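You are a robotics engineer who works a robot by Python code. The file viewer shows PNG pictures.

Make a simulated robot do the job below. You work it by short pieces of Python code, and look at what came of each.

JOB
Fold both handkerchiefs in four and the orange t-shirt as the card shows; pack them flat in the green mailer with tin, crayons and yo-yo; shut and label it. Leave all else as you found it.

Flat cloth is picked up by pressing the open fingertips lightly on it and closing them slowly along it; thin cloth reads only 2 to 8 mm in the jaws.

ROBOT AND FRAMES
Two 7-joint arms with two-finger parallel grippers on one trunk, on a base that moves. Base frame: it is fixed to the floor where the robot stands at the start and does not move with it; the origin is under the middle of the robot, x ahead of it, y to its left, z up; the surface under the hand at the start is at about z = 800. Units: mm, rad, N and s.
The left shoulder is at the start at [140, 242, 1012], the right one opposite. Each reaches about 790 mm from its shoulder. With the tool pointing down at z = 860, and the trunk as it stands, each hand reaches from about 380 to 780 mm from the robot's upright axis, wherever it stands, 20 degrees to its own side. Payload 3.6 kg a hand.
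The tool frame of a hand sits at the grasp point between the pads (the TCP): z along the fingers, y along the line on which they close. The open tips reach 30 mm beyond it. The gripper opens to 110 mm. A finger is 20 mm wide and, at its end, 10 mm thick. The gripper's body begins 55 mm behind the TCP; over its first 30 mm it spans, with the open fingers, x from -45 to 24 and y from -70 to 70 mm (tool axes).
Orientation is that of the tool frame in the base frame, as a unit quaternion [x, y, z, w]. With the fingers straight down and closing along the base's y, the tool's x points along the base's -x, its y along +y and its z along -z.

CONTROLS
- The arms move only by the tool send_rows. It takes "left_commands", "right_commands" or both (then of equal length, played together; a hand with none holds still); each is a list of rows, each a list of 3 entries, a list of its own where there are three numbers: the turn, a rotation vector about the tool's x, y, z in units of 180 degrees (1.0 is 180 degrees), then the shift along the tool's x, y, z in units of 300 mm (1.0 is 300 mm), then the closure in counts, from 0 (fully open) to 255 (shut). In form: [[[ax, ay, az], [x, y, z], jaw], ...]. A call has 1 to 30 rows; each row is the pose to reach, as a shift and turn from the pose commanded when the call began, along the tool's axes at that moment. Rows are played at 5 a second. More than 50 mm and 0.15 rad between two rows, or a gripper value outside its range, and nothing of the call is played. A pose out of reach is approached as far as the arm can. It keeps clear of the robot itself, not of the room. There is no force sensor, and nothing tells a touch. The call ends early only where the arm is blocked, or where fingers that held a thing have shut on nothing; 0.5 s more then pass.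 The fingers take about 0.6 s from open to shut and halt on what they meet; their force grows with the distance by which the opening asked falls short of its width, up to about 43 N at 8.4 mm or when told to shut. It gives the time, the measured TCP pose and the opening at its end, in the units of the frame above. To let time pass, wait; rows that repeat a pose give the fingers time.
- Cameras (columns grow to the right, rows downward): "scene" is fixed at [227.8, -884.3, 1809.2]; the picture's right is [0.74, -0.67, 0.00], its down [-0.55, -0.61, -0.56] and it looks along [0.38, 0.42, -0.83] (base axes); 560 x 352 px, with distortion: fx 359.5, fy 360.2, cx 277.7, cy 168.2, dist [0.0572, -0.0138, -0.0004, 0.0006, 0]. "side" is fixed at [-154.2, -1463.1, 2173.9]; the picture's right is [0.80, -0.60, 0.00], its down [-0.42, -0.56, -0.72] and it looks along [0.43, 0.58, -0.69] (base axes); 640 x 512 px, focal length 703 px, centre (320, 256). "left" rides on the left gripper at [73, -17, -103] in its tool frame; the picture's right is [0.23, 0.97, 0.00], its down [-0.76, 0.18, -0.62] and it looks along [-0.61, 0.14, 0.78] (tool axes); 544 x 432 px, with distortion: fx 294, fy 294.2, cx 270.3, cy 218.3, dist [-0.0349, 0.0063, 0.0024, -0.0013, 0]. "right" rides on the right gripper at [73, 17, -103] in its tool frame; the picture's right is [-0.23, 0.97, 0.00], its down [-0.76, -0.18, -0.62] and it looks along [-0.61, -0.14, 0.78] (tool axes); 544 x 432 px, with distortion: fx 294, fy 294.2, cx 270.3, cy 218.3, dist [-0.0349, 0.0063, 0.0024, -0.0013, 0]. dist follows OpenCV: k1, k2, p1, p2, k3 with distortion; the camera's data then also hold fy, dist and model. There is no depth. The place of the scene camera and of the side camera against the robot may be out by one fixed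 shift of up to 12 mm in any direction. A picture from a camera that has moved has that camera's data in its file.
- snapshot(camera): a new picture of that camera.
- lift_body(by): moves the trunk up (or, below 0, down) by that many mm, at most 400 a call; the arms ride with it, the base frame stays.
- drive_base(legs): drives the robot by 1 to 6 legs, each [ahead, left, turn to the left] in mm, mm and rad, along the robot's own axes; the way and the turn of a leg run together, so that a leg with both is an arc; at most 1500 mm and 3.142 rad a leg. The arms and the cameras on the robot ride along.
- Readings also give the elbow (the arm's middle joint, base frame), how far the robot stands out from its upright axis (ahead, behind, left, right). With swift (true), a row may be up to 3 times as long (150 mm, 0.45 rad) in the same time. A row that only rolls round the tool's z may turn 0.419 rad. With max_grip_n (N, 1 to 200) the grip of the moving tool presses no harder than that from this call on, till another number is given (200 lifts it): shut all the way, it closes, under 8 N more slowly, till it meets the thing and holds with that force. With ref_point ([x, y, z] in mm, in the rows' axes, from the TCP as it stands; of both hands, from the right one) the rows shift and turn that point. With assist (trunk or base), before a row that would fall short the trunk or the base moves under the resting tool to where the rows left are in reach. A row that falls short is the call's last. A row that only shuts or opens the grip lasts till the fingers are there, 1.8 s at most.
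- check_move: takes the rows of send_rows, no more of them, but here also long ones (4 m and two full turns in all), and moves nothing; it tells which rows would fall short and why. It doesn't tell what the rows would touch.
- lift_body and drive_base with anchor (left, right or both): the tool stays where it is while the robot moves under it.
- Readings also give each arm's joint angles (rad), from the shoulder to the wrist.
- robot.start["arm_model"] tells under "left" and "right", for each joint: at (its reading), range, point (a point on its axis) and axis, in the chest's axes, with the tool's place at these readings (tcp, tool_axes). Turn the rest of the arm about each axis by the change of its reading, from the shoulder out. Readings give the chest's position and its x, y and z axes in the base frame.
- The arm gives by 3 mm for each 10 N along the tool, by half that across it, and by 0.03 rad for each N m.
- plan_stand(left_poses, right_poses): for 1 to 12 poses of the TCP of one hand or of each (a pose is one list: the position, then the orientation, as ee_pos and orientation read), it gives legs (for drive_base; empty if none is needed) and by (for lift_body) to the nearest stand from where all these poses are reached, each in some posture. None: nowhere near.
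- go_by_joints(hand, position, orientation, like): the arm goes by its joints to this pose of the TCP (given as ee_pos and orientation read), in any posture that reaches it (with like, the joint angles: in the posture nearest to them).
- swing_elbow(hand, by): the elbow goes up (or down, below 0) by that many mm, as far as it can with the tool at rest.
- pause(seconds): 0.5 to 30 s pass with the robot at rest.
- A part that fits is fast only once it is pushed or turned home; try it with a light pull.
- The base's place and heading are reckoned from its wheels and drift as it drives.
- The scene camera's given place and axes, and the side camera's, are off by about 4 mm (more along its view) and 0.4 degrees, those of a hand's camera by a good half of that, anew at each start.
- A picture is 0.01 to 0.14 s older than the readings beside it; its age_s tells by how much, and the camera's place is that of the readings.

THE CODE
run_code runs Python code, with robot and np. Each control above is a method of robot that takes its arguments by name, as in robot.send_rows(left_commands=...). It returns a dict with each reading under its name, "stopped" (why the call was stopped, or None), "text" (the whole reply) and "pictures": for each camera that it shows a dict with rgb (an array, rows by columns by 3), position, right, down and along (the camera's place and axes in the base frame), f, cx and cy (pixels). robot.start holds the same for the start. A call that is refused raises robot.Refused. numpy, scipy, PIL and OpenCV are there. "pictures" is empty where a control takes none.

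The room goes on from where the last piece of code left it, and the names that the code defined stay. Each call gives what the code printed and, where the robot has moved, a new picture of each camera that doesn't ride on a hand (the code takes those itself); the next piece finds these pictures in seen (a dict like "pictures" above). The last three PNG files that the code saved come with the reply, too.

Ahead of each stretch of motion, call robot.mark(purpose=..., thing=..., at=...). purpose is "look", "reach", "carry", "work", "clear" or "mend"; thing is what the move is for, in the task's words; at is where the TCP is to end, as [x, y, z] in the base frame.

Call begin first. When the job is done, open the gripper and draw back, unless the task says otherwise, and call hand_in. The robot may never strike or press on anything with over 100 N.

Request:
begin()

```text
The code runs in /workdir/runs/start0.
clock: 0.0
left_ee_pos: [510.3, 113.4, 1034.0]
left_orientation: [-0.002, 1.0, 0.0, 0.001]
left_finger_gap: 110.0
left_joint angles: [2.524, 0.501, -1.689, 1.677, 2.829, -2.089, 1.89]
left_elbow: [377.1, 366.1, 1173.8]
right_ee_pos: [339.6, -537.2, 988.0]
right_orientation: [0.004, 1.0, 0.001, -0.001]
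right_finger_gap: 110.0
right_joint angles: [2.115, 0.047, 1.162, 1.915, 0.337, 2.377, 0.201]
right_elbow: [440.9, -283.0, 1085.9]
trunk travel left (down, up): [-132.0, 631.0]
robot x, y, heading: [4.4, 0.4, -0.003]
stands out: [570.0, 270.0, 440.0, 610.0]
chest position: [121.6, -0.1, 1018.4]
chest axes: [[0.9417, 0.0, -0.3365], [0.0, 1.0, 0.0001], [0.3365, -0.0001, 0.9417]]
at 0 s; pictures: scene, side
```

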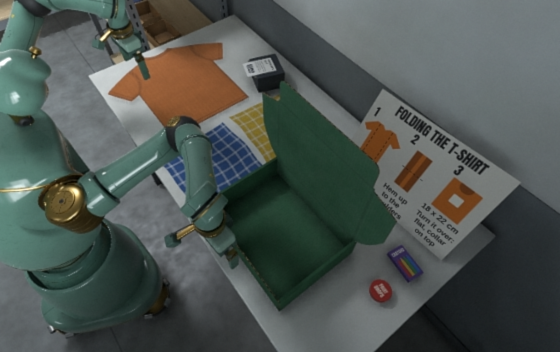

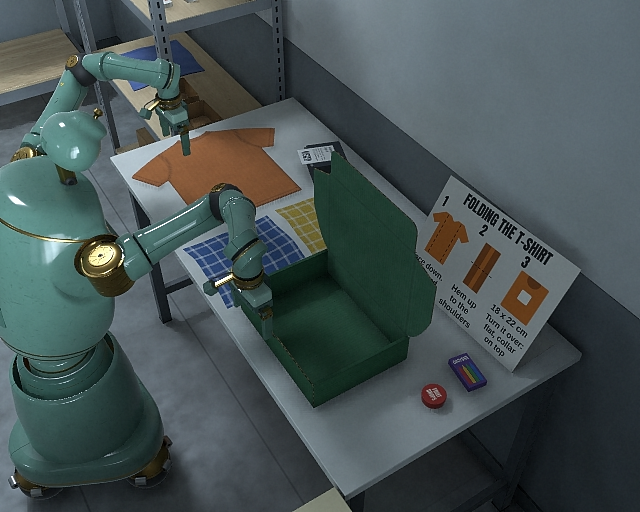

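```python
import numpy as np, cv2
from PIL import Image
print(robot.start.keys())
for k,v in robot.start.items():
    if k not in('pictures','text'): print(k,v)
def save(p,name,s=1,crop=None):
    im=Image.fromarray(p['rgb'])
    if crop: im=im.crop(crop)
    im=im.resize((int(im.width*s),int(im.height*s)),Image.LANCZOS); im.save(name)
P=robot.start['pictures']
for k,p in P.items(): print(k,{a:b for a,b in p.items() if a!='rgb'})
l=robot.snapshot(camera='left'); r=robot.snapshot(camera='right')
print(l['text']);print(l.keys())
save(l['pictures']['left'],'l.png',2);save(r['pictures']['right'],'r.png',2)
save(P['side'],'s.png',3,(90,80,600,460))
```

```text
dict_keys(['stopped', 'text', 'clock', 'left_ee_pos', 'left_orientation', 'left_finger_gap', 'left_joint angles', 'left_elbow', 'right_ee_pos', 'right_orientation', 'right_finger_gap', 'right_joint angles', 'right_elbow', 'trunk travel left (down, up)', 'robot x, y, heading', 'stands out', 'chest position', 'chest axes', 'pictures', 'arm_model'])
stopped None
clock 0.0
left_ee_pos [510.3, 113.4, 1034.0]
left_orientation [-0.002, 1.0, 0.0, 0.001]
left_finger_gap 110.0
left_joint angles [2.524, 0.501, -1.689, 1.677, 2.829, -2.089, 1.89]
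left_elbow [377.1, 366.1, 1173.8]
right_ee_pos [339.6, -537.2, 988.0]
right_orientation [0.004, 1.0, 0.001, -0.001]
right_finger_gap 110.0
right_joint angles [2.115, 0.047, 1.162, 1.915, 0.337, 2.377, 0.201]
right_elbow [440.9, -283.0, 1085.9]
trunk travel left (down, up) [-132.0, 631.0]
robot x, y, heading [4.4, 0.4, -0.003]
stands out [570.0, 270.0, 440.0, 610.0]
chest position [121.6, -0.1, 1018.4]
chest axes [[0.9417, 0.0, -0.3365], [0.0, 1.0, 0.0001], [0.3365, -0.0001, 0.9417]]
arm_model {'left': {'at': [2.52392, 0.50143, -1.68983, 1.67674, 2.82953, -2.08933, 1.89089], 'range': [[-1.15192, 2.96706], [-0.40143, 2.56563], [-2.56563, 2.56563], [0.03491, 2.51327], [-2.86234, 2.86234], [-2.86234, 2.86234], [-3.00197, 3.00197]], 'point': [[19.2, 173.8, 0.1], [19.2, 241.8, 0.1], [66.7, 286.8, 67.0], [188.4, 366.4, 232.6], [233.4, 293.2, 276.7], [295.6, 113.6, 324.3], [314.2, 113.6, 272.6]], 'axis': [[0.0, -1.0, 0.0001], [-0.8157, 0.0001, 0.5785], [-0.5073, -0.4807, -0.7152], [0.7769, 0.1041, -0.621], [-0.3172, 0.9167, -0.2432], [-0.9435, 0.2701, 0.192], [-0.3386, -0.0001, 0.9409]], 'slides': [False, False, False, False, False, False, False], 'tcp': [359.9, 113.6, 145.6], 'tool_axes': [[-0.9409, -0.0027, -0.3386], [-0.0026, 1.0, -0.0009], [0.3386, 0.0001, -0.9409]]}, 'right': {'at': [2.11569, 0.04643, 1.16239, 1.91498, 0.33755, 2.37627, 0.20141], 'range': [[-1.15192, 2.96706], [-0.40143, 2.56563], [-2.56563, 2.56563], [0.03491, 2.51327], [-2.86234, 2.86234], [-2.86234, 2.86234], [-3.00197, 3.00197]], 'point': [[19.2, -173.6, 0.1], [19.2, -241.6, 0.1], [99.1, -246.0, 48.6], [278.5, -282.8, 171.1], [252.0, -371.2, 199.9], [150.8, -537.1, 224.2], [169.3, -537.1, 172.3]], 'axis': [[0.0, -1.0, 0.0001], [0.519, -0.0001, -0.8548], [0.8539, -0.0464, 0.5184], [0.4605, -0.3968, -0.794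], [-0.5164, -0.8473, 0.124], [0.325, -0.8493, -0.4161], [0.335, 0.0009, -0.9422]], 'slides': [False, False, False, False, False, False, False], 'tcp': [214.5, -537.0, 45.1], 'tool_axes': [[-0.9422, 0.0076, -0.335], [0.0068, 1.0, 0.0034], [0.335, 0.0009, -0.9422]]}}
scene {'position': array([ 227.8, -884.3, 1809.2]), 'right': array([ 0.7424, -0.67  ,  0.    ]), 'down': array([-0.5545, -0.6145, -0.5612]), 'along': array([ 0.376 ,  0.4167, -0.8277]), 'f': 359.5, 'cx': 277.7, 'cy': 168.2, 'fy': 360.2, 'dist': array([ 0.0572, -0.0138, -0.0004,  0.0006,  0.    ]), 'model': 'radial', 'age_s': 0.044}
right {'position': array([ 267.8, -520. , 1091. ]), 'right': array([2.347e-01, 9.721e-01, 5.000e-04]), 'down': array([ 0.7618, -0.1842,  0.6212]), 'along': array([ 0.6039, -0.1454, -0.7837]), 'f': 294.0, 'cx': 270.3, 'cy': 218.3, 'fy': 294.2, 'dist': array([-0.0349,  0.0063,  0.0024, -0.0013,  0.    ]), 'model': 'radial', 'age_s': 0.045}
left {'position': array([ 436.7,   96.3, 1136.1]), 'right': array([-0.2297,  0.9732,  0.    ]), 'down': array([0.7603, 0.1794, 0.6244]), 'along': array([ 0.6077,  0.1435, -0.7811]), 'f': 294.0, 'cx': 270.3, 'cy': 218.3, 'fy': 294.2, 'dist': array([-0.0349,  0.0063,  0.0024, -0.0013,  0.    ]), 'model': 'radial', 'age_s': 0.047}
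side {'position': array([ -154.2, -1463.1,  2173.9]), 'right': array([ 0.8, -0.6,  0. ]), 'down': array([-0.4167, -0.5555, -0.7196]), 'along': array([ 0.4318,  0.5756, -0.6944]), 'f': 703.4, 'cx': 320.0, 'cy': 256.0, 'age_s': 0.041}
taken
dict_keys(['stopped', 'text', 'taken', 'pictures'])
at 0 s; pictures: l.png, r.png, s.png
```

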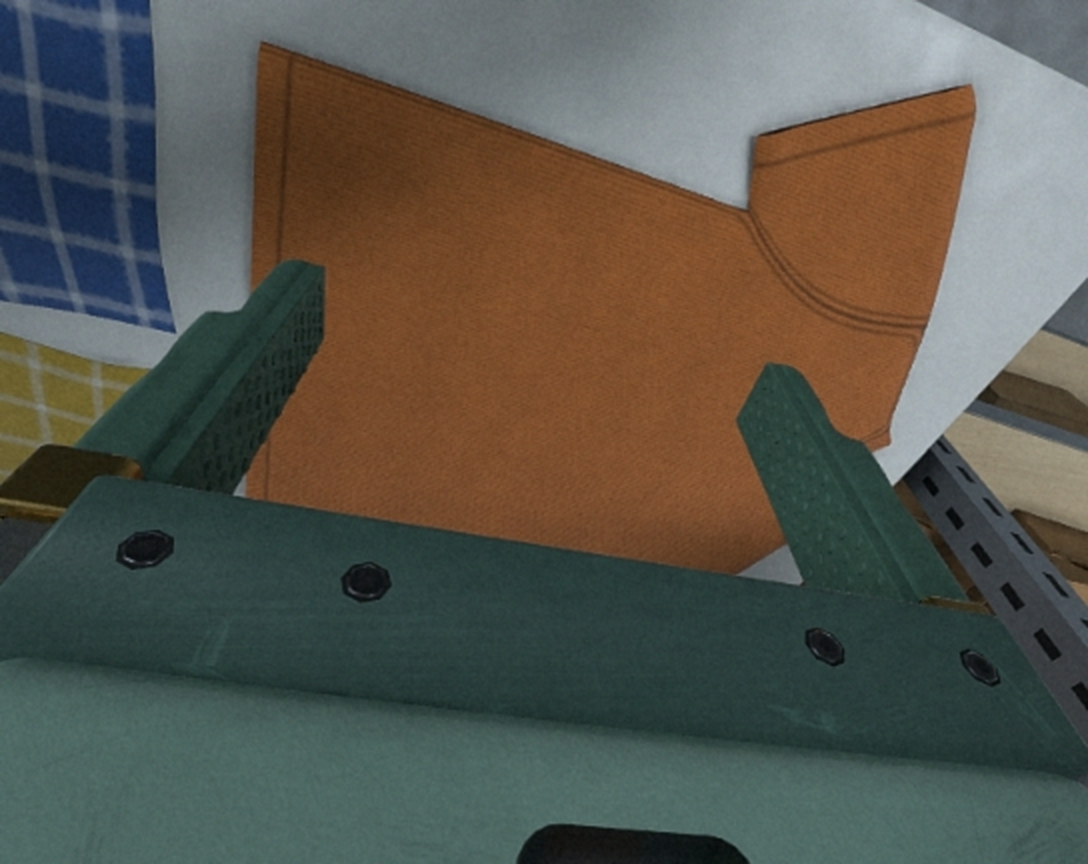

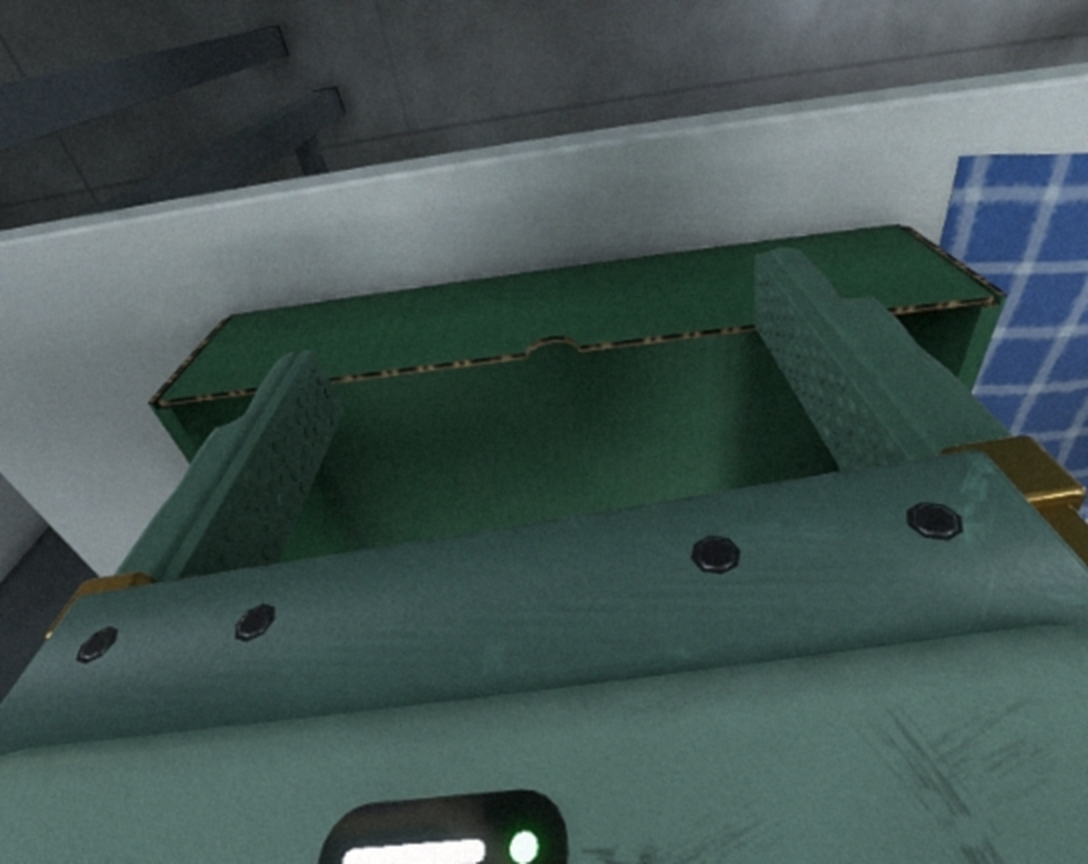

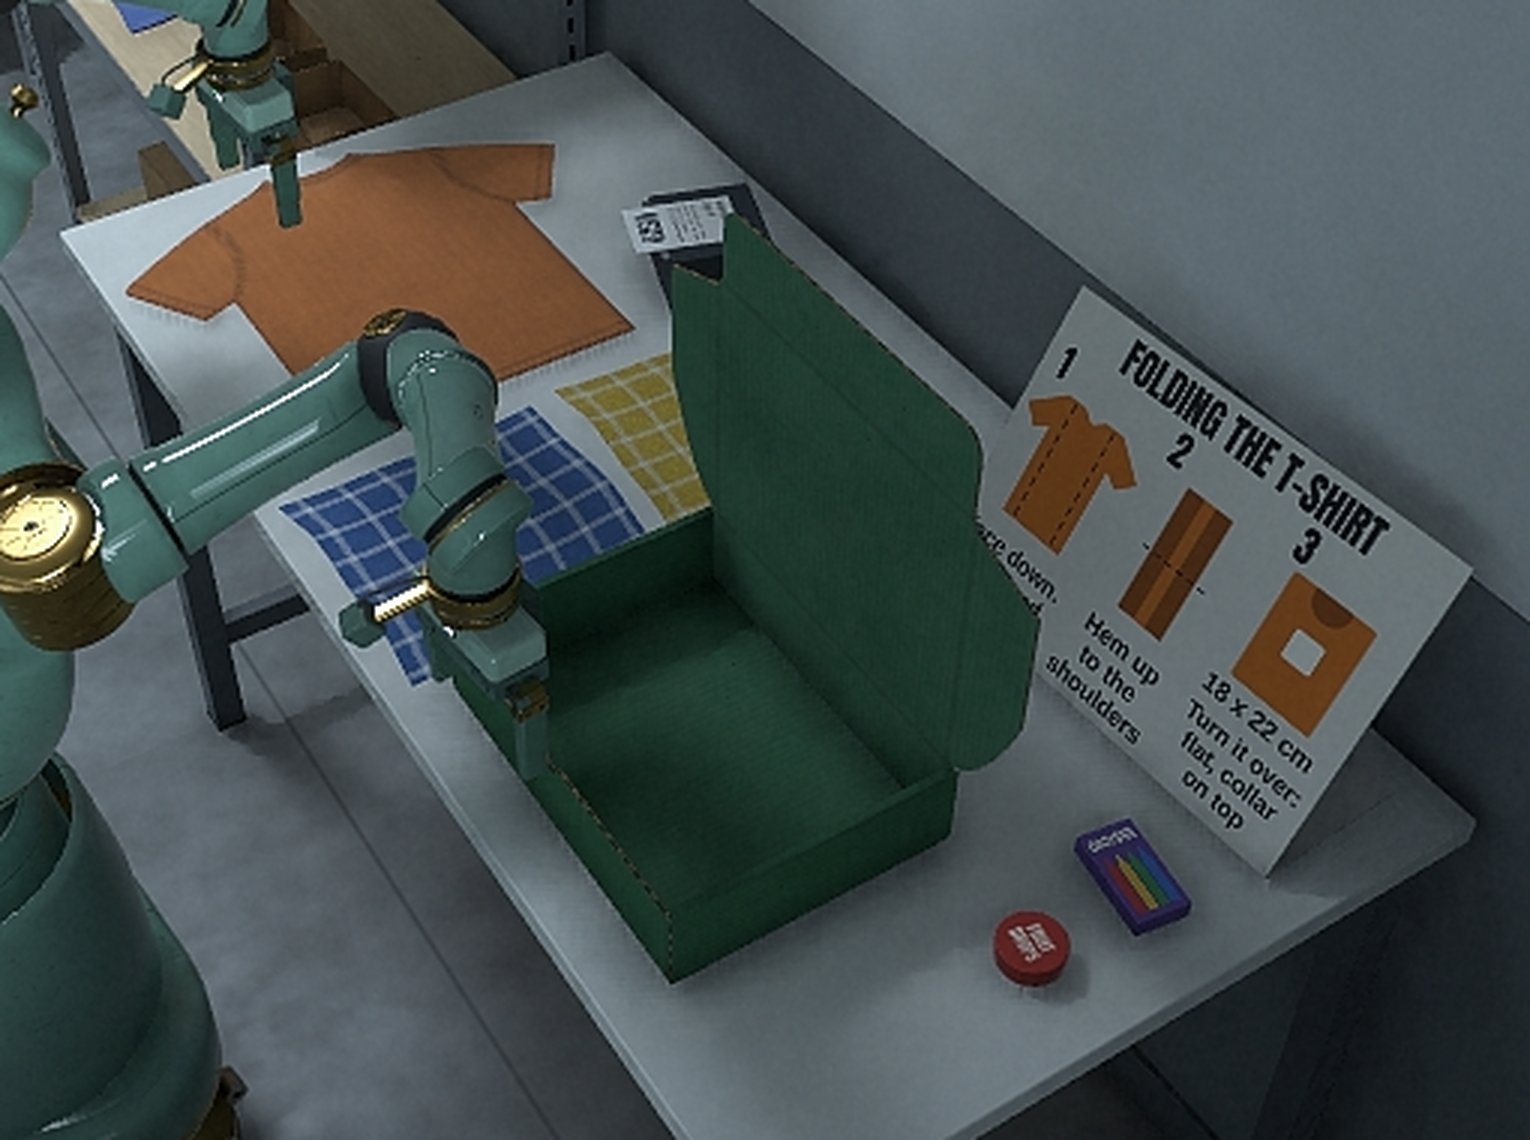

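```python
from scipy.spatial.transform import Rotation as Rot
def proj(p,X):
    X=np.asarray(X,float); d=X-p['position']
    x=d@p['right']; y=d@p['down']; z=d@p['along']
    x=x/z;y=y/z
    if 'dist' in p:
        k1,k2,p1,p2,k3=p['dist']; r2=x*x+y*y
        c=1+k1*r2+k2*r2**2+k3*r2**3
        x,y=x*c+2*p1*x*y+p2*(r2+2*x*x), y*c+p1*(r2+2*y*y)+2*p2*x*y
    return np.stack([p['f']*x+p['cx'],p.get('fy',p['f'])*y+p['cy']],-1)
def ray(p,u,v):
    K=np.array([[p['f'],0,p['cx']],[0,p.get('fy',p['f']),p['cy']],[0,0,1]])
    n=cv2.undistortPoints(np.array([[[u,v]]],float),K,np.array(p.get('dist',np.zeros(5))))[0,0]
    d=n[0]*p['right']+n[1]*p['down']+p['along']; return d/np.linalg.norm(d)
def onz(p,u,v,z=800):
    d=ray(p,u,v); return p['position']+d*(z-p['position'][2])/d[2]
def tri(obs):
    A=np.zeros((3,3));b=np.zeros(3)
    for p,u,v in obs:
        d=ray(p,u,v);M=np.eye(3)-np.outer(d,d);A+=M;b+=M@p['position']
    X=np.linalg.solve(A,b)
    return X,[float(np.linalg.norm(np.cross(X-p['position'],ray(p,u,v)))) for p,u,v in obs]
def top(p,name=None,xr=(200,1000),yr=(-1000,600),z=800,s=1.0,grid=100,gain=1.0):
    # picture: up=+x, left=+y
    xs=np.arange(xr[1],xr[0],-1/s); ys=np.arange(yr[1],yr[0],-1/s)
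    Y,X=np.meshgrid(ys,xs); W=np.stack([X,Y,np.full_like(X,z)],-1)
    uv=proj(p,W).astype(np.float32)
    dd=(W-p['position']); zz=dd@p['along']; bad=(zz<=0)|(np.hypot(dd@p['right'],dd@p['down'])>1.5*zz)
    uv[bad]=-100
    im=cv2.remap(p['rgb'],uv[...,0],uv[...,1],cv2.INTER_CUBIC)
    im=np.clip(im.astype(float)*gain,0,255).astype(np.uint8)
    if grid:
        o=im.copy()
        for x in range(int(np.ceil(xr[0]/grid))*grid,int(xr[1])+1,grid):
            r=int(round((xr[1]-x)*s)); cv2.line(o,(0,r),(im.shape[1],r),(255,255,0),1)
        for y in range(int(np.ceil(yr[0]/grid))*grid,int(yr[1])+1,grid):
            c=int(round((yr[1]-y)*s)); cv2.line(o,(c,0),(c,im.shape[0]),(255,255,0),1)
        im=cv2.addWeighted(o,0.3,im,0.7,0)
        for x in range(int(np.ceil(xr[0]/grid))*grid,int(xr[1])+1,grid):
            r=int(round((xr[1]-x)*s)); cv2.putText(im,str(x),(2,r-2),0,0.45,(255,255,0),1)
        for y in range(int(np.ceil(yr[0]/grid))*grid,int(yr[1])+1,grid):
            c=int(round((yr[1]-y)*s)); cv2.putText(im,str(y),(c+2,14),0,0.45,(255,255,0),1)
    if name: Image.fromarray(im).save(name)
    return im
top(P['side'],'a.png',xr=(150,1050),yr=(-1100,550),gain=1.3)
top(P['scene'],'b.png',xr=(150,1050),yr=(-1100,550),gain=1.3)
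save(P['scene'],'c.png',3,(70,0,540,352))
```

```text
at 0 s; pictures: a.png, b.png, c.png
```

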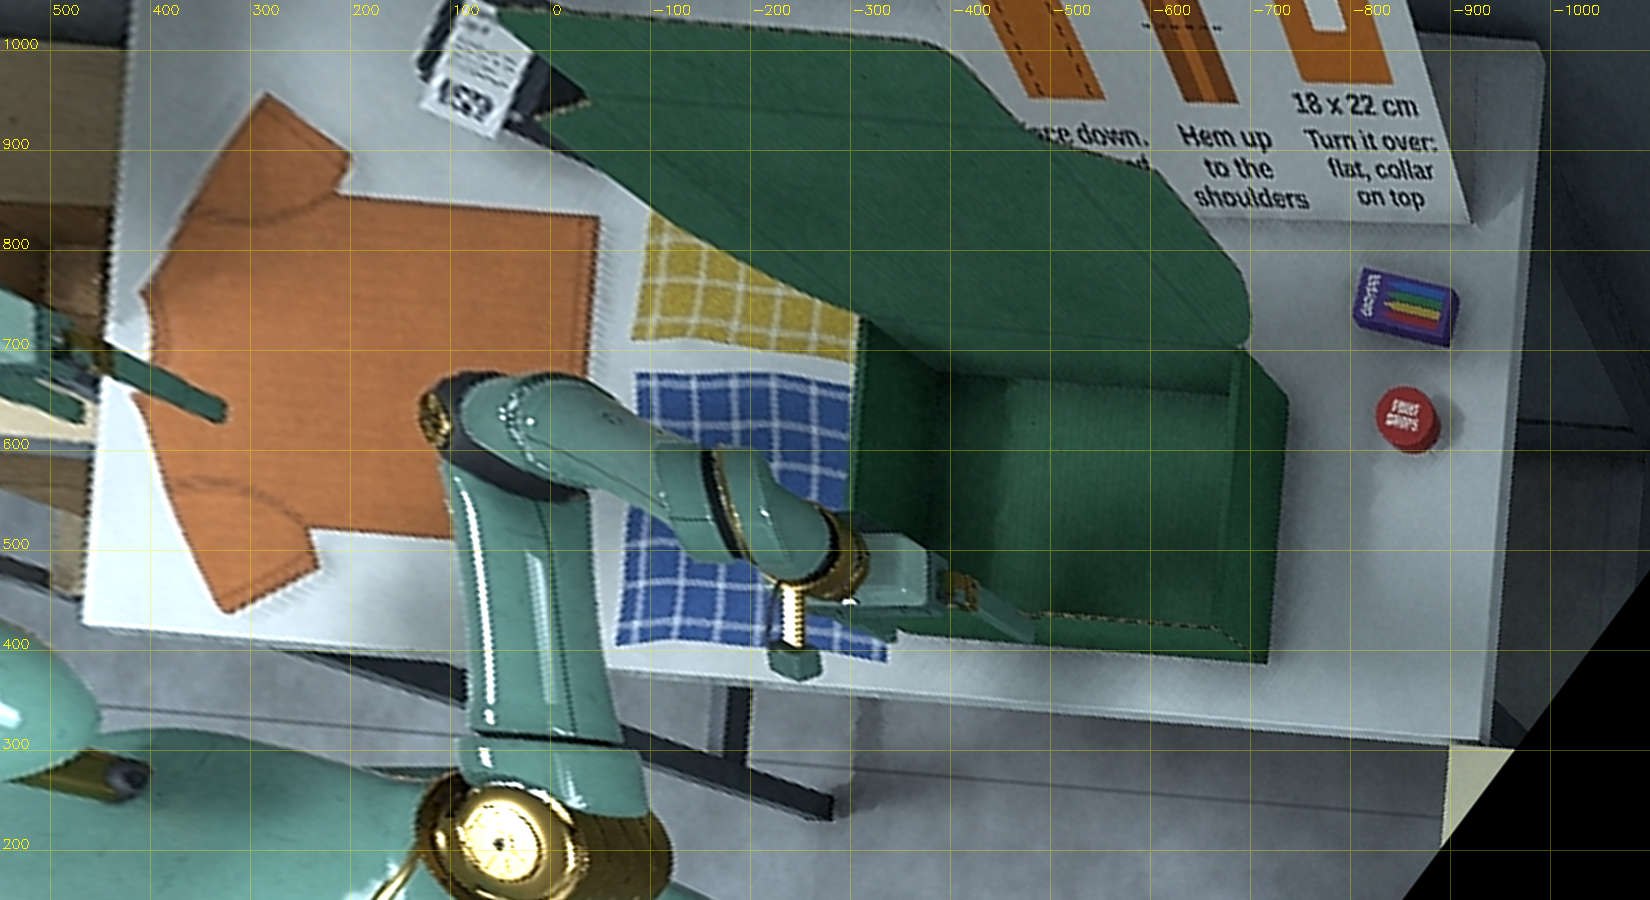

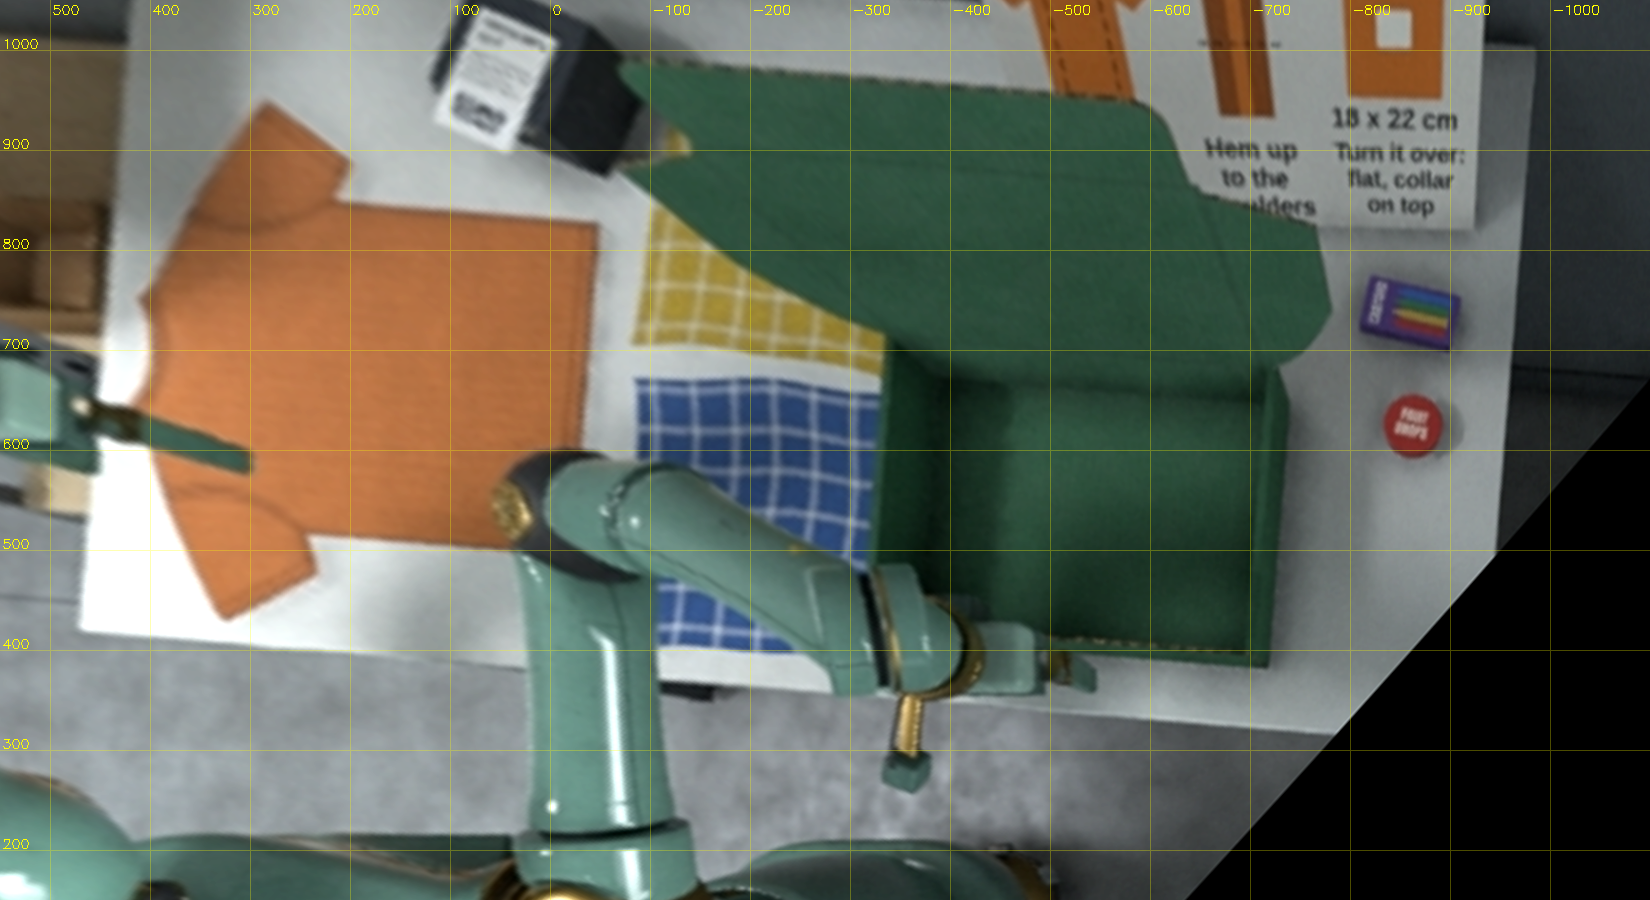

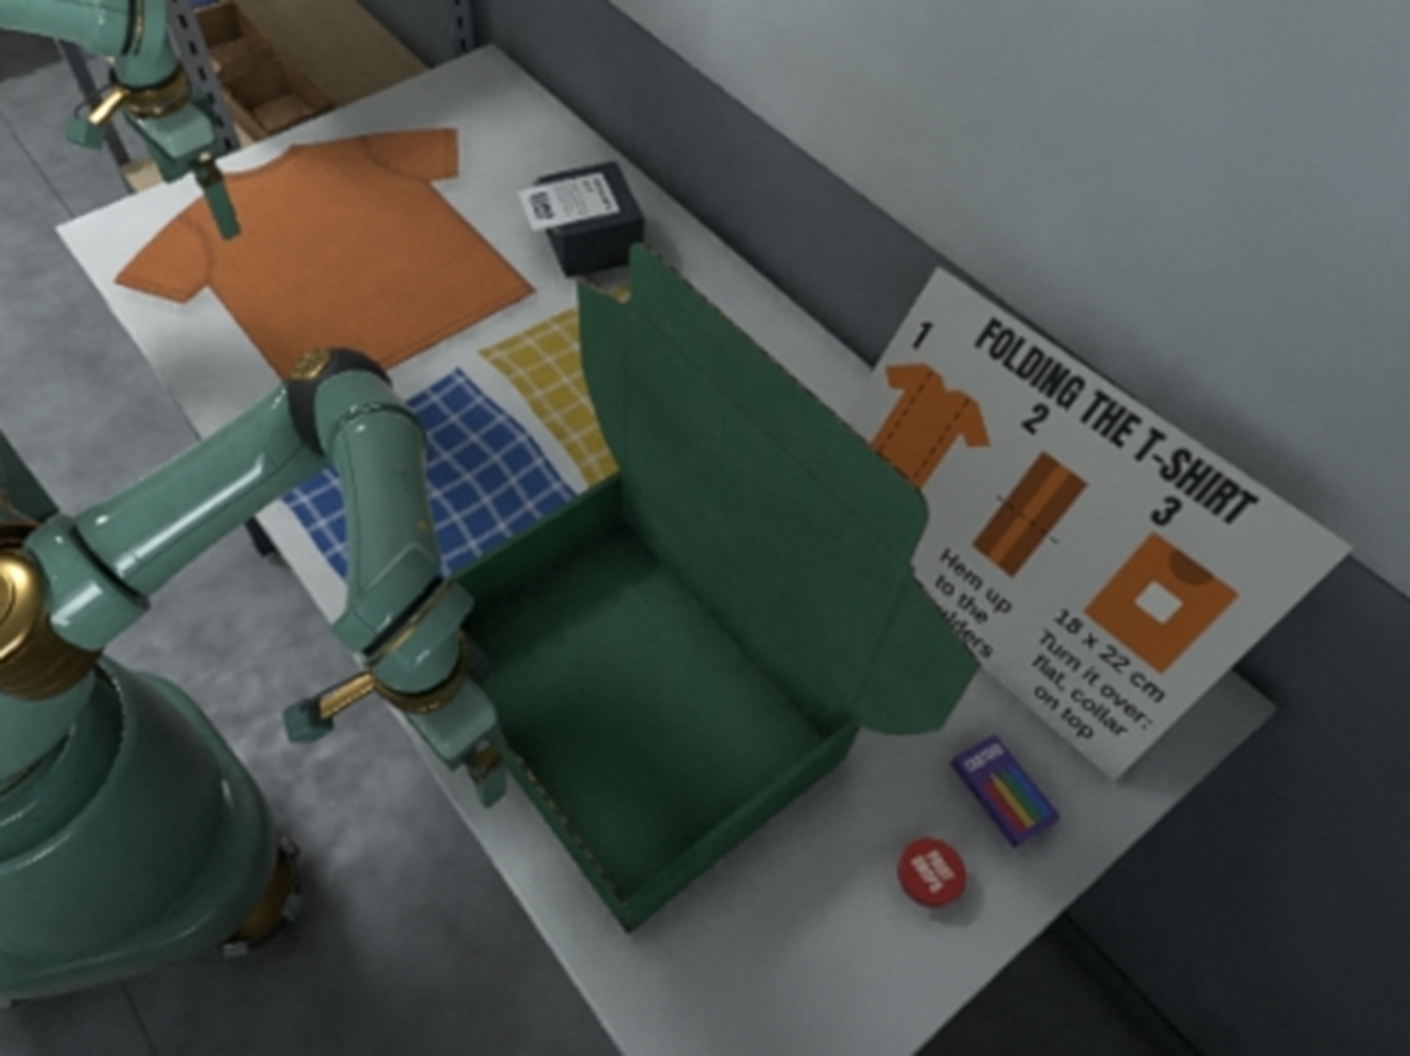

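```python
def snap(c,n=1):
    ps=[robot.snapshot(camera=c)['pictures'][c] for i in range(n)]
    p=dict(ps[0]); p['rgb']=np.mean([q['rgb'] for q in ps],0).round().astype(np.uint8); return p
def zoom(p,name,box,s,gamma=0.7,step=20,pts=None,lines=None):
    x0,y0,x1,y1=box
    im=p['rgb'][y0:y1,x0:x1]
    im=cv2.resize(im,None,fx=s,fy=s,interpolation=cv2.INTER_CUBIC)
    im=(255*(im/255.)**gamma).astype(np.uint8).copy()
    f=lambda u,v:(int(round((u-x0+.5)*s-.5)),int(round((v-y0+.5)*s-.5)))
    if step:
        for u in range((x0//step+1)*step,x1,step):
            c=f(u,y0)[0]; cv2.line(im,(c,0),(c,8),(255,255,0),1); cv2.putText(im,str(u),(c-12,22),0,0.4,(255,255,0),1)
            for v in range((y0//step+1)*step,y1,step): cv2.circle(im,f(u,v),1,(255,255,0),-1)
        for v in range((y0//step+1)*step,y1,step):
            r=f(x0,v)[1]; cv2.line(im,(0,r),(8,r),(255,255,0),1); cv2.putText(im,str(v),(10,r+4),0,0.4,(255,255,0),1)
    if pts is not None:
        for X in pts: cv2.circle(im,f(*proj(p,X)),4,(255,0,255),1)
    if lines is not None:
        for L in lines:
            for a,b in zip(L[:-1],L[1:]):
                q=[f(*proj(p,np.array(a)*(1-t)+np.array(b)*t)) for t in np.linspace(0,1,8)]
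                cv2.polylines(im,[np.array(q,np.int32)],False,(255,0,255),1)
    if name: Image.fromarray(im).save(name)
    return im
S0=snap('side',6);C0=snap('scene',6);L0=snap('left',3);R0=snap('right',3)
zoom(S0,'a.png',(230,130,450,420),5);zoom(C0,'b.png',(200,50,410,320),5)
```

```text
at 0 s; pictures: a.png, b.png
```

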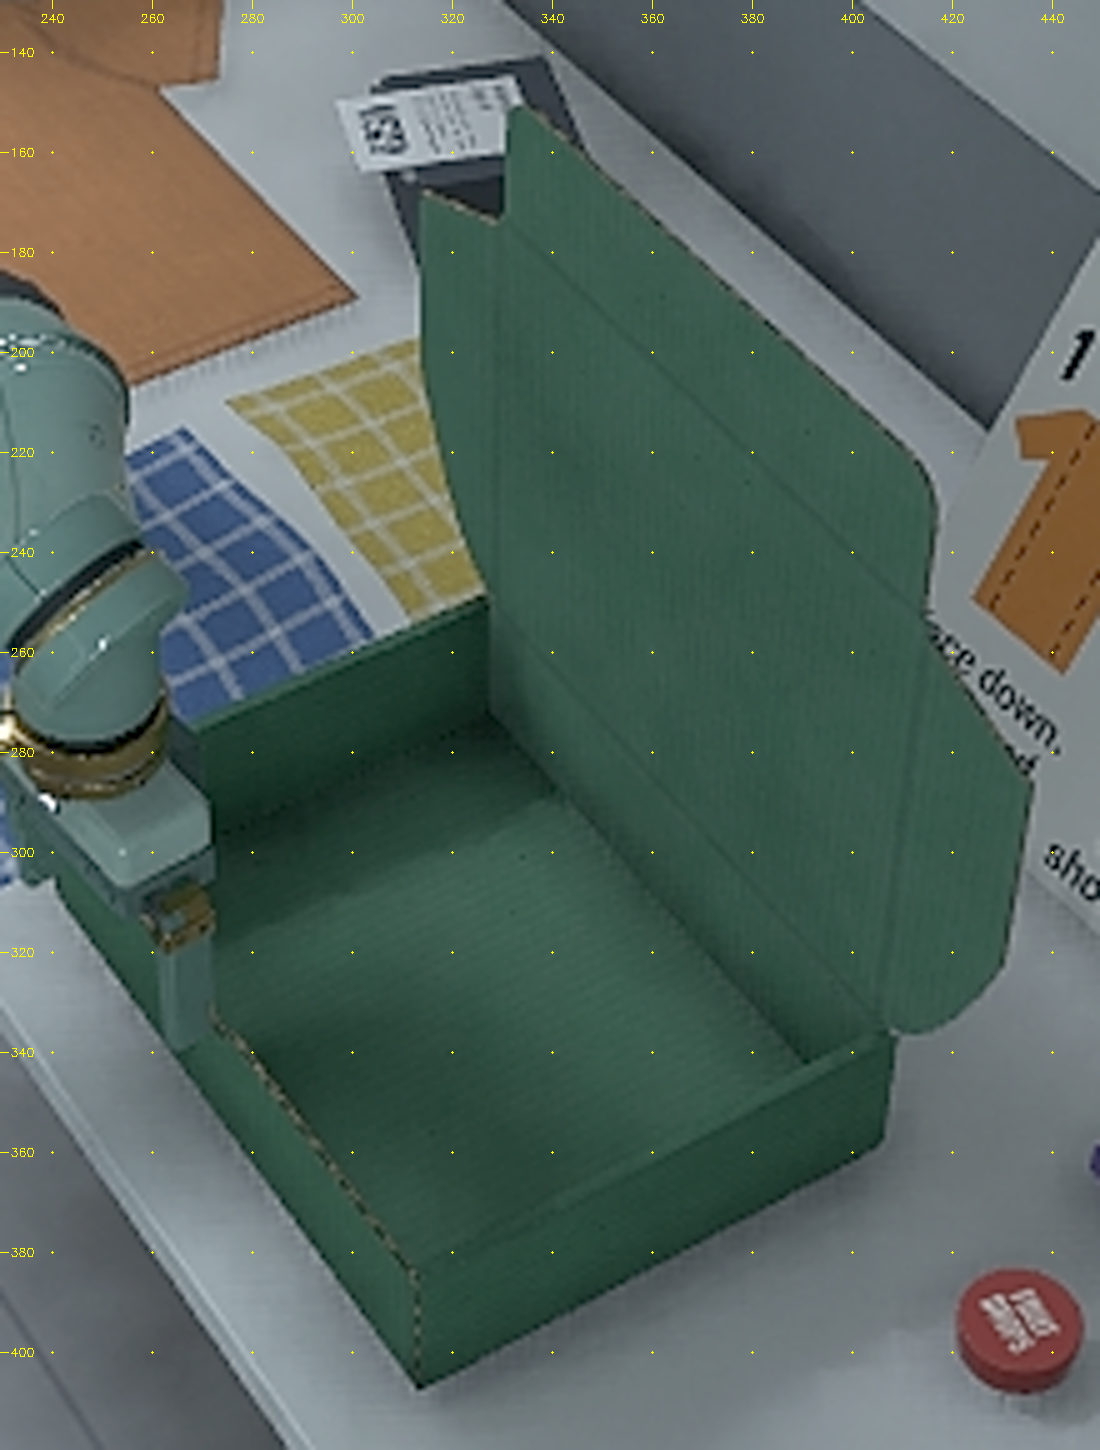

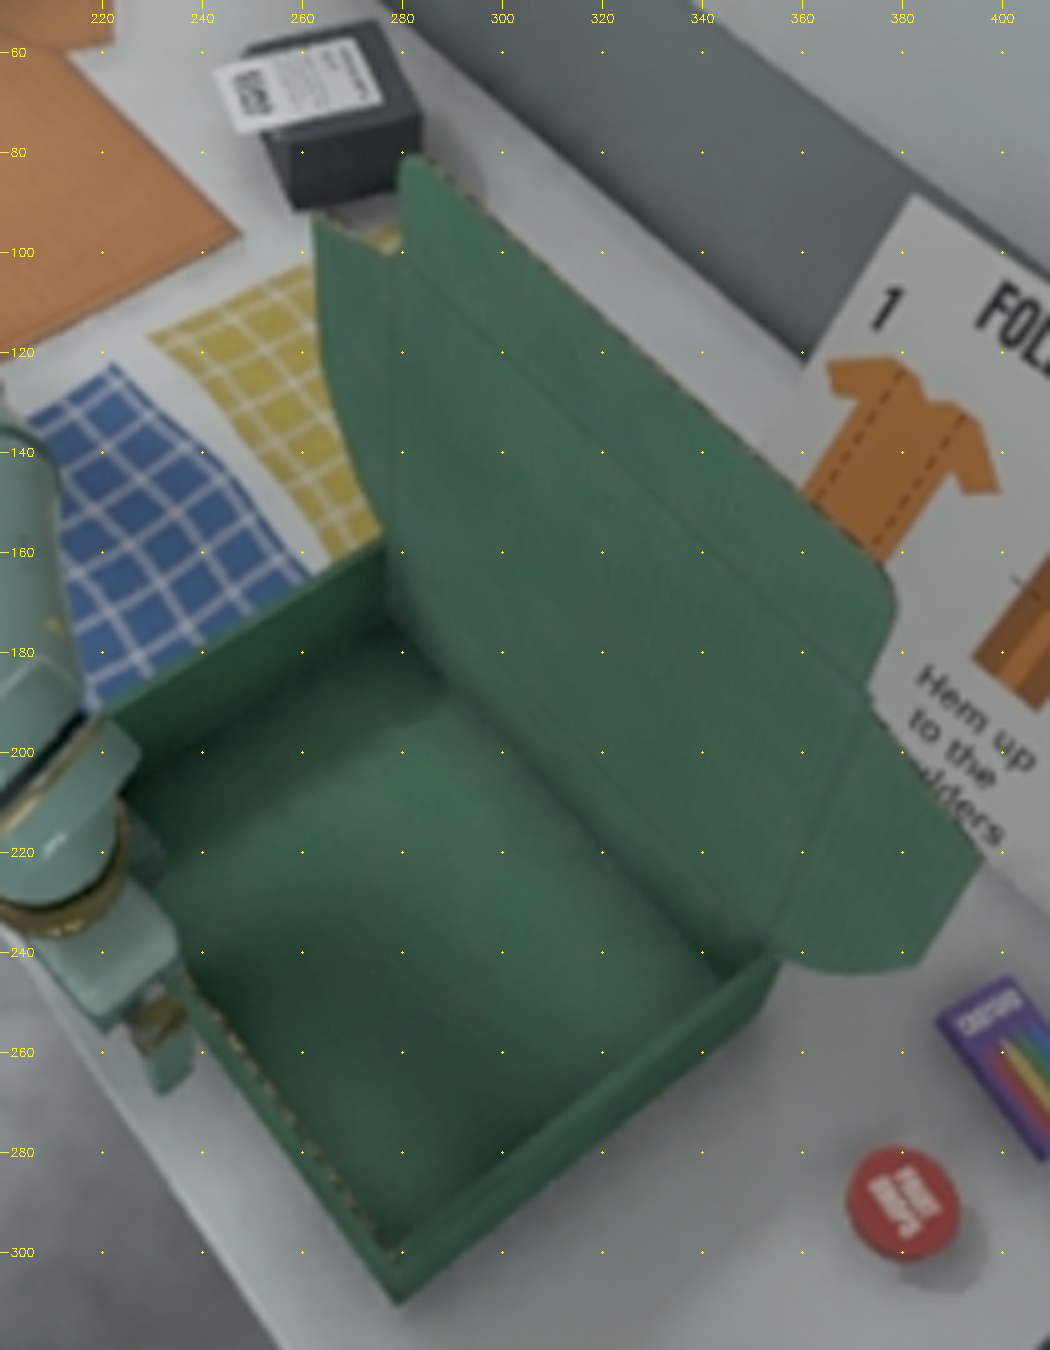

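```python
np.set_printoptions(precision=1,suppress=True)
pts={'FRbot':((313.5,407),(279,310.5)),'FRtop':((312.5,384.5),(278,301.5)),'BRtop':((408.5,337),(356,241.5)),'BRbot':((406.5,357.5),(351,253)),
'BLtop':((327,248.5),(276.5,157)),'BLin':((327,272),(277.5,174)),'Lflap tip':((314,167.5),(262,92.5)),'lid L':((329.5,174),(278,100.5)),
'Rflap tip':((436,286.5),(396,221)),'Rflap 2':((430.5,322),(383,242.5)),'lid R':((414,253),(373,189)),'tuckL':((333,150.5),(282,80.5)),
'label a':((296.7,149.7),(242,63)),'label b':((302,163.7),(247.3,76)),'label c':((332.3,144.7),(270,57)),
'hem far':((301,189),(248,96.5)),'yel':((274.5,209.5),(228.7,116.5)),'blue':((266.5,215),(222.3,122.3)),'tin':((433.5,394),(380.3,290))}
for k,(a,b) in pts.items():
    X,e=tri([(S0,*a),(C0,*b)]); print(k,X,np.round(e,1))
# right cam: front wall
for k,(u,v) in {'FRtop':(76,202),'FRbot':(116,158),'FLbot':(451,112.5),'FLtop':(502,148),'notch':(277,170),'blueD':(480,78)}.items():
    print(k,onz(R0,u,v,800),onz(R0,u,v,880))
print(tri([(S0,312.5,384.5),(C0,278,301.5),(R0,76,202)]),tri([(S0,313.5,407),(C0,279,310.5),(R0,116,158)]))
top(L0,'a.png',xr=(380,900),yr=(-250,500),s=1.6,grid=50)
top(R0,'b.png',xr=(250,700),yr=(-800,-200),s=2,grid=50)
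```

```text
FRbot [ 383.2 -719.4  808.6] [1.6 1.6]
FRtop [ 382.7 -716.6  892.6] [2. 2.]
BRtop [ 645.5 -740.9  887.5] [2. 2.]
BRbot [ 643.4 -743.3  812.9] [3.6 3.6]
BLtop [ 670.1 -391.7  896.4] [2.2 2.2]
BLin [ 659.7 -407.   827. ] [1.6 1.6]
Lflap tip [ 675.8 -328.  1121. ] [2.4 2.4]
lid L [ 674.4 -393.3 1141.1] [2.1 2.1]
Rflap tip [ 641.2 -801.7 1113.4] [1.8 1.8]
Rflap 2 [ 640.  -802.8 1002.3] [2.6 2.6]
lid R [ 641.3 -728.7 1153.8] [1.7 1.7]
tuckL [ 673.1 -408.  1218.6] [1.6 1.6]
label a [878.7  39.9 879.3] [2.5 2.5]
label b [845.6 -33.8 883.2] [2.9 2.9]
label c [992.9   5.3 868.3] [3.2 3.2]
hem far [821.5 -59.6 812.9] [3. 3.]
yel [702.2 -90.9 812.3] [2.2 2.2]
blue [ 665.2 -102.9  818.2] [2.7 2.7]
tin [ 619.3 -863.8  820.9] [2.2 2.2]
FRtop [ 411.  -798.8  800. ] [ 371.6 -722.1  880. ]
FRbot [ 370.2 -718.3  800. ] [ 342.  -663.8  880. ]
FLbot [ 403.1 -366.8  800. ] [ 365.9 -408.9  880. ]
FLtop [ 456.  -306.6  800. ] [ 404.3 -365.3  880. ]
notch [ 426.8 -550.5  800. ] [ 383.1 -542.1  880. ]
blueD [ 375.  -343.8  800. ] [ 345.5 -392.3  880. ]
(array([ 378.7, -716.3,  888.1]), [6.995468685176086, 3.3492478583853837, 10.06465391474807]) (array([ 379.6, -718.2,  802.5]), [6.759269987725445, 3.1193694203209588, 9.808148143461116])
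at 0 s; pictures: a.png, b.png
```

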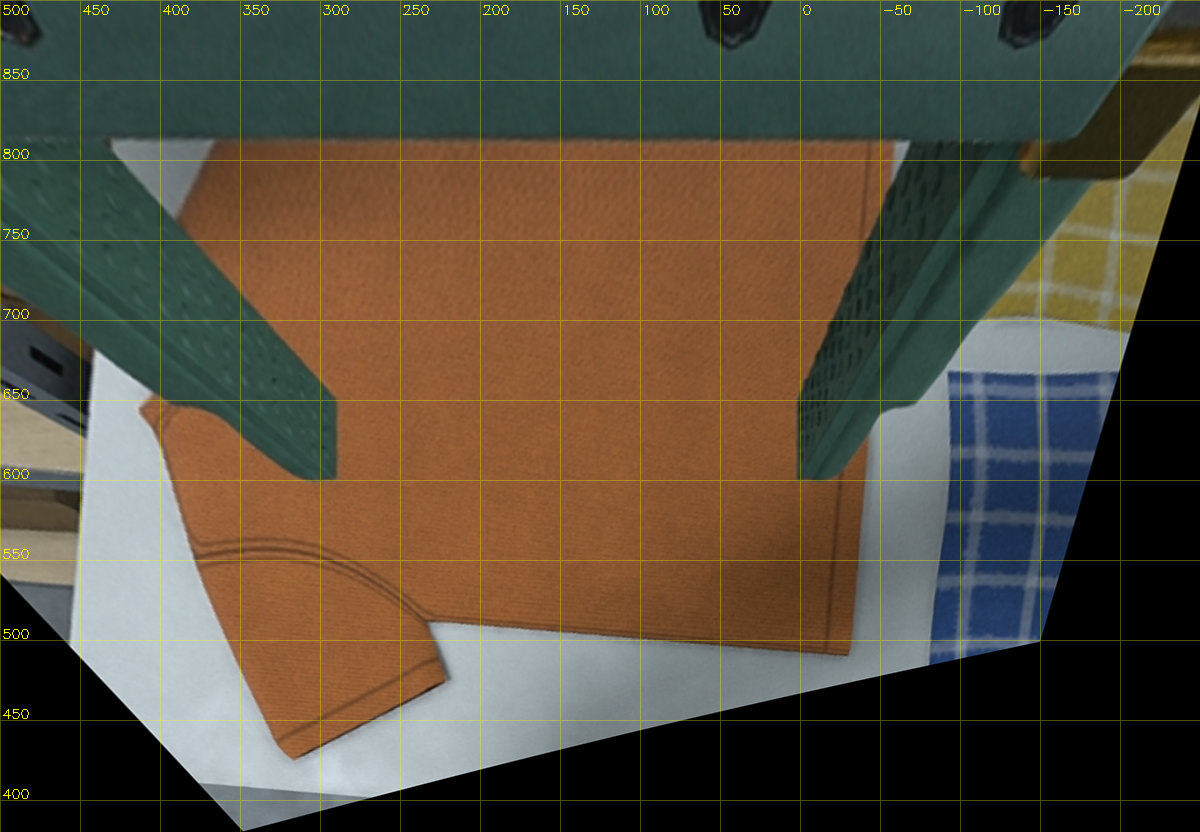

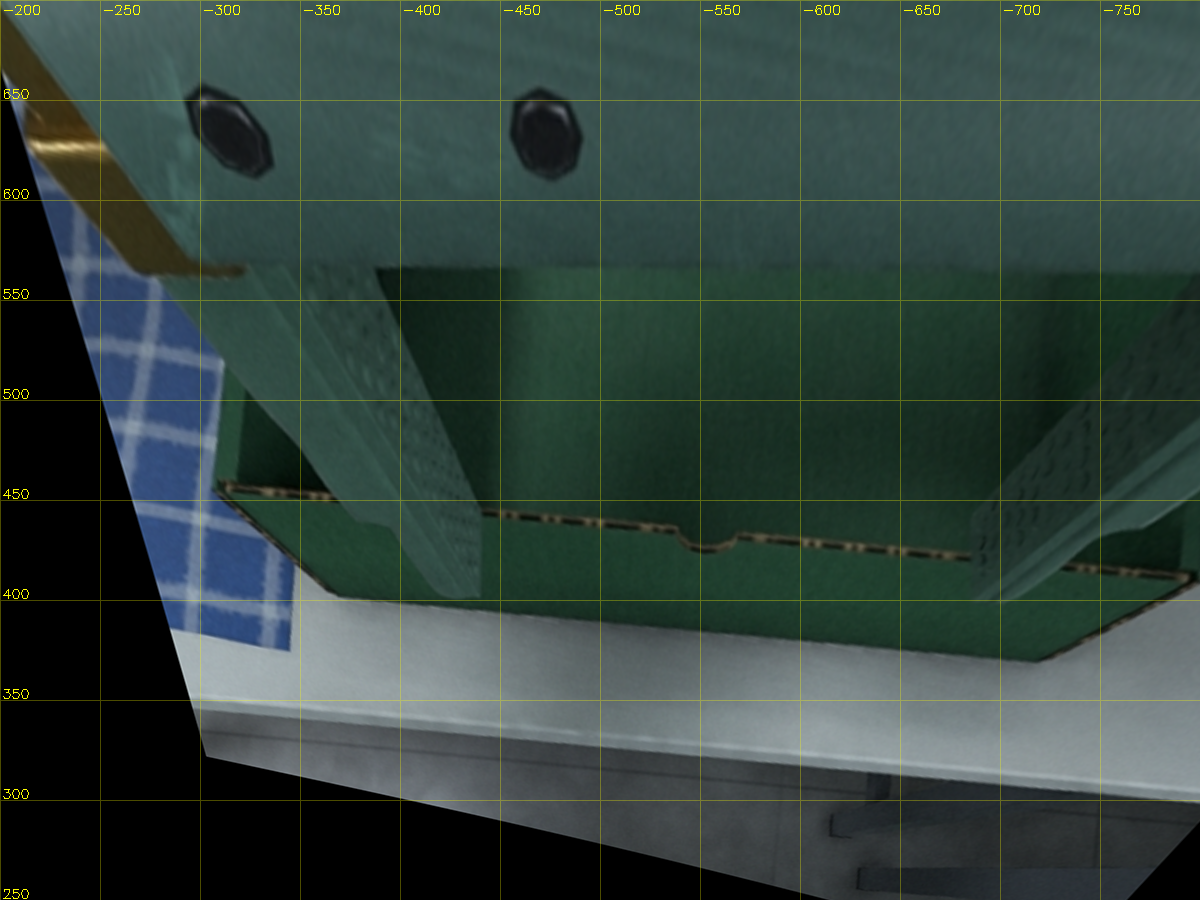

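```python
zoom(L0,'a.png',(350,20,510,180),7,step=0)
zoom(S0,'b.png',(0,100,220,512),3,step=20)
AM=robot.start['arm_model']
def fk(h,q,full=False):
    m=AM[h]; R=np.eye(3); t=np.zeros(3); ps=[];ax=[]
    for i in range(7):
        a=np.array(m['axis'][i]);a=a/np.linalg.norm(a); p=np.array(m['point'][i])
        ps.append(R@p+t); ax.append(R@a)
        Ri=Rot.from_rotvec(a*(q[i]-m['at'][i])).as_matrix()
        t=R@(p-Ri@p)+t; R=R@Ri
    T=R@np.array(m['tcp'])+t; A=R@np.array(m['tool_axes']).T
    return (T,A,np.array(ps),np.array(ax)) if full else (T,A)
for h in ('left','right'):
    T,A,ps,ax=fk(h,AM[h]['at'],True); print(h,np.linalg.norm(np.diff(np.vstack([ps,T]),axis=0),axis=1), np.linalg.norm(ps[3]-ps[1]),np.linalg.norm(ps[5]-ps[3]),np.linalg.norm(T-ps[5]))
    T,A,ps,ax=fk(h,np.zeros(7),True); print(ps,T); print(np.round(ax,2).tolist()); print(np.round(A,2).tolist())
for pose in ([700,-100,830,0,1,0,0],[800,-100,830,0,1,0,0],[930,250,830,0,1,0,0]):
    print(robot.plan_stand(left_poses=[pose])['text'])
```

```text
left [ 68.   93.6 220.4  96.6 195.9  54.9 135. ] 313.38482732895665 289.49709843105506 189.91624469749817
[[  19.2  173.8    0.1]
 [  19.2  241.8    0.1]
 [  19.2  241.8  -93.5]
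 [  48.6  241.8 -311.9]
 [  19.6  241.8 -404. ]
 [  19.7  241.9 -600. ]
 [  19.8  241.9 -654.9]] [  19.9  241.8 -789.9]
[[0.0, -1.0, 0.0], [1.0, 0.0, 0.0], [-0.0, 0.0, 1.0], [-0.0, -1.0, 0.0], [-0.0, 0.0, 1.0], [-0.0, -0.87, 0.5], [-0.0, 0.0, 1.0]]
[[-1.0, 0.0, 0.0], [0.0, 1.0, -0.0], [-0.0, -0.0, -1.0]]
right [ 68.   93.6 220.3  96.7 195.8  55.1 135. ] 313.32878897413815 289.47433392271586 190.0907940958741
[[  19.2 -173.6    0.1]
 [  19.2 -241.6    0.1]
 [  19.3 -241.7  -93.5]
 [  48.5 -241.6 -311.8]
 [  19.4 -241.7 -404. ]
 [  19.5 -241.6 -599.9]
 [  19.6 -241.7 -655. ]] [  19.7 -241.7 -789.9]
[[0.0, -1.0, 0.0], [-1.0, -0.0, -0.0], [0.0, -0.0, -1.0], [0.0, -1.0, 0.0], [0.0, -0.0, -1.0], [0.0, -0.87, -0.5], [0.0, -0.0, -1.0]]
[[-1.0, -0.0, 0.0], [0.0, 1.0, -0.0], [-0.0, -0.0, -1.0]]
legs: [[75.0, -75.0, 0.0], [0.0, 0.0, -0.262]]
by: 0.0
legs: [[75.0, -75.0, 0.0], [0.0, 0.0, -0.524]]
by: -100.0
legs: [[225.0, 75.0, 0.0], [0.0, 0.0, -1.047]]
by: 100.0
at 0 s; pictures: scene, side, a.png, b.png
```

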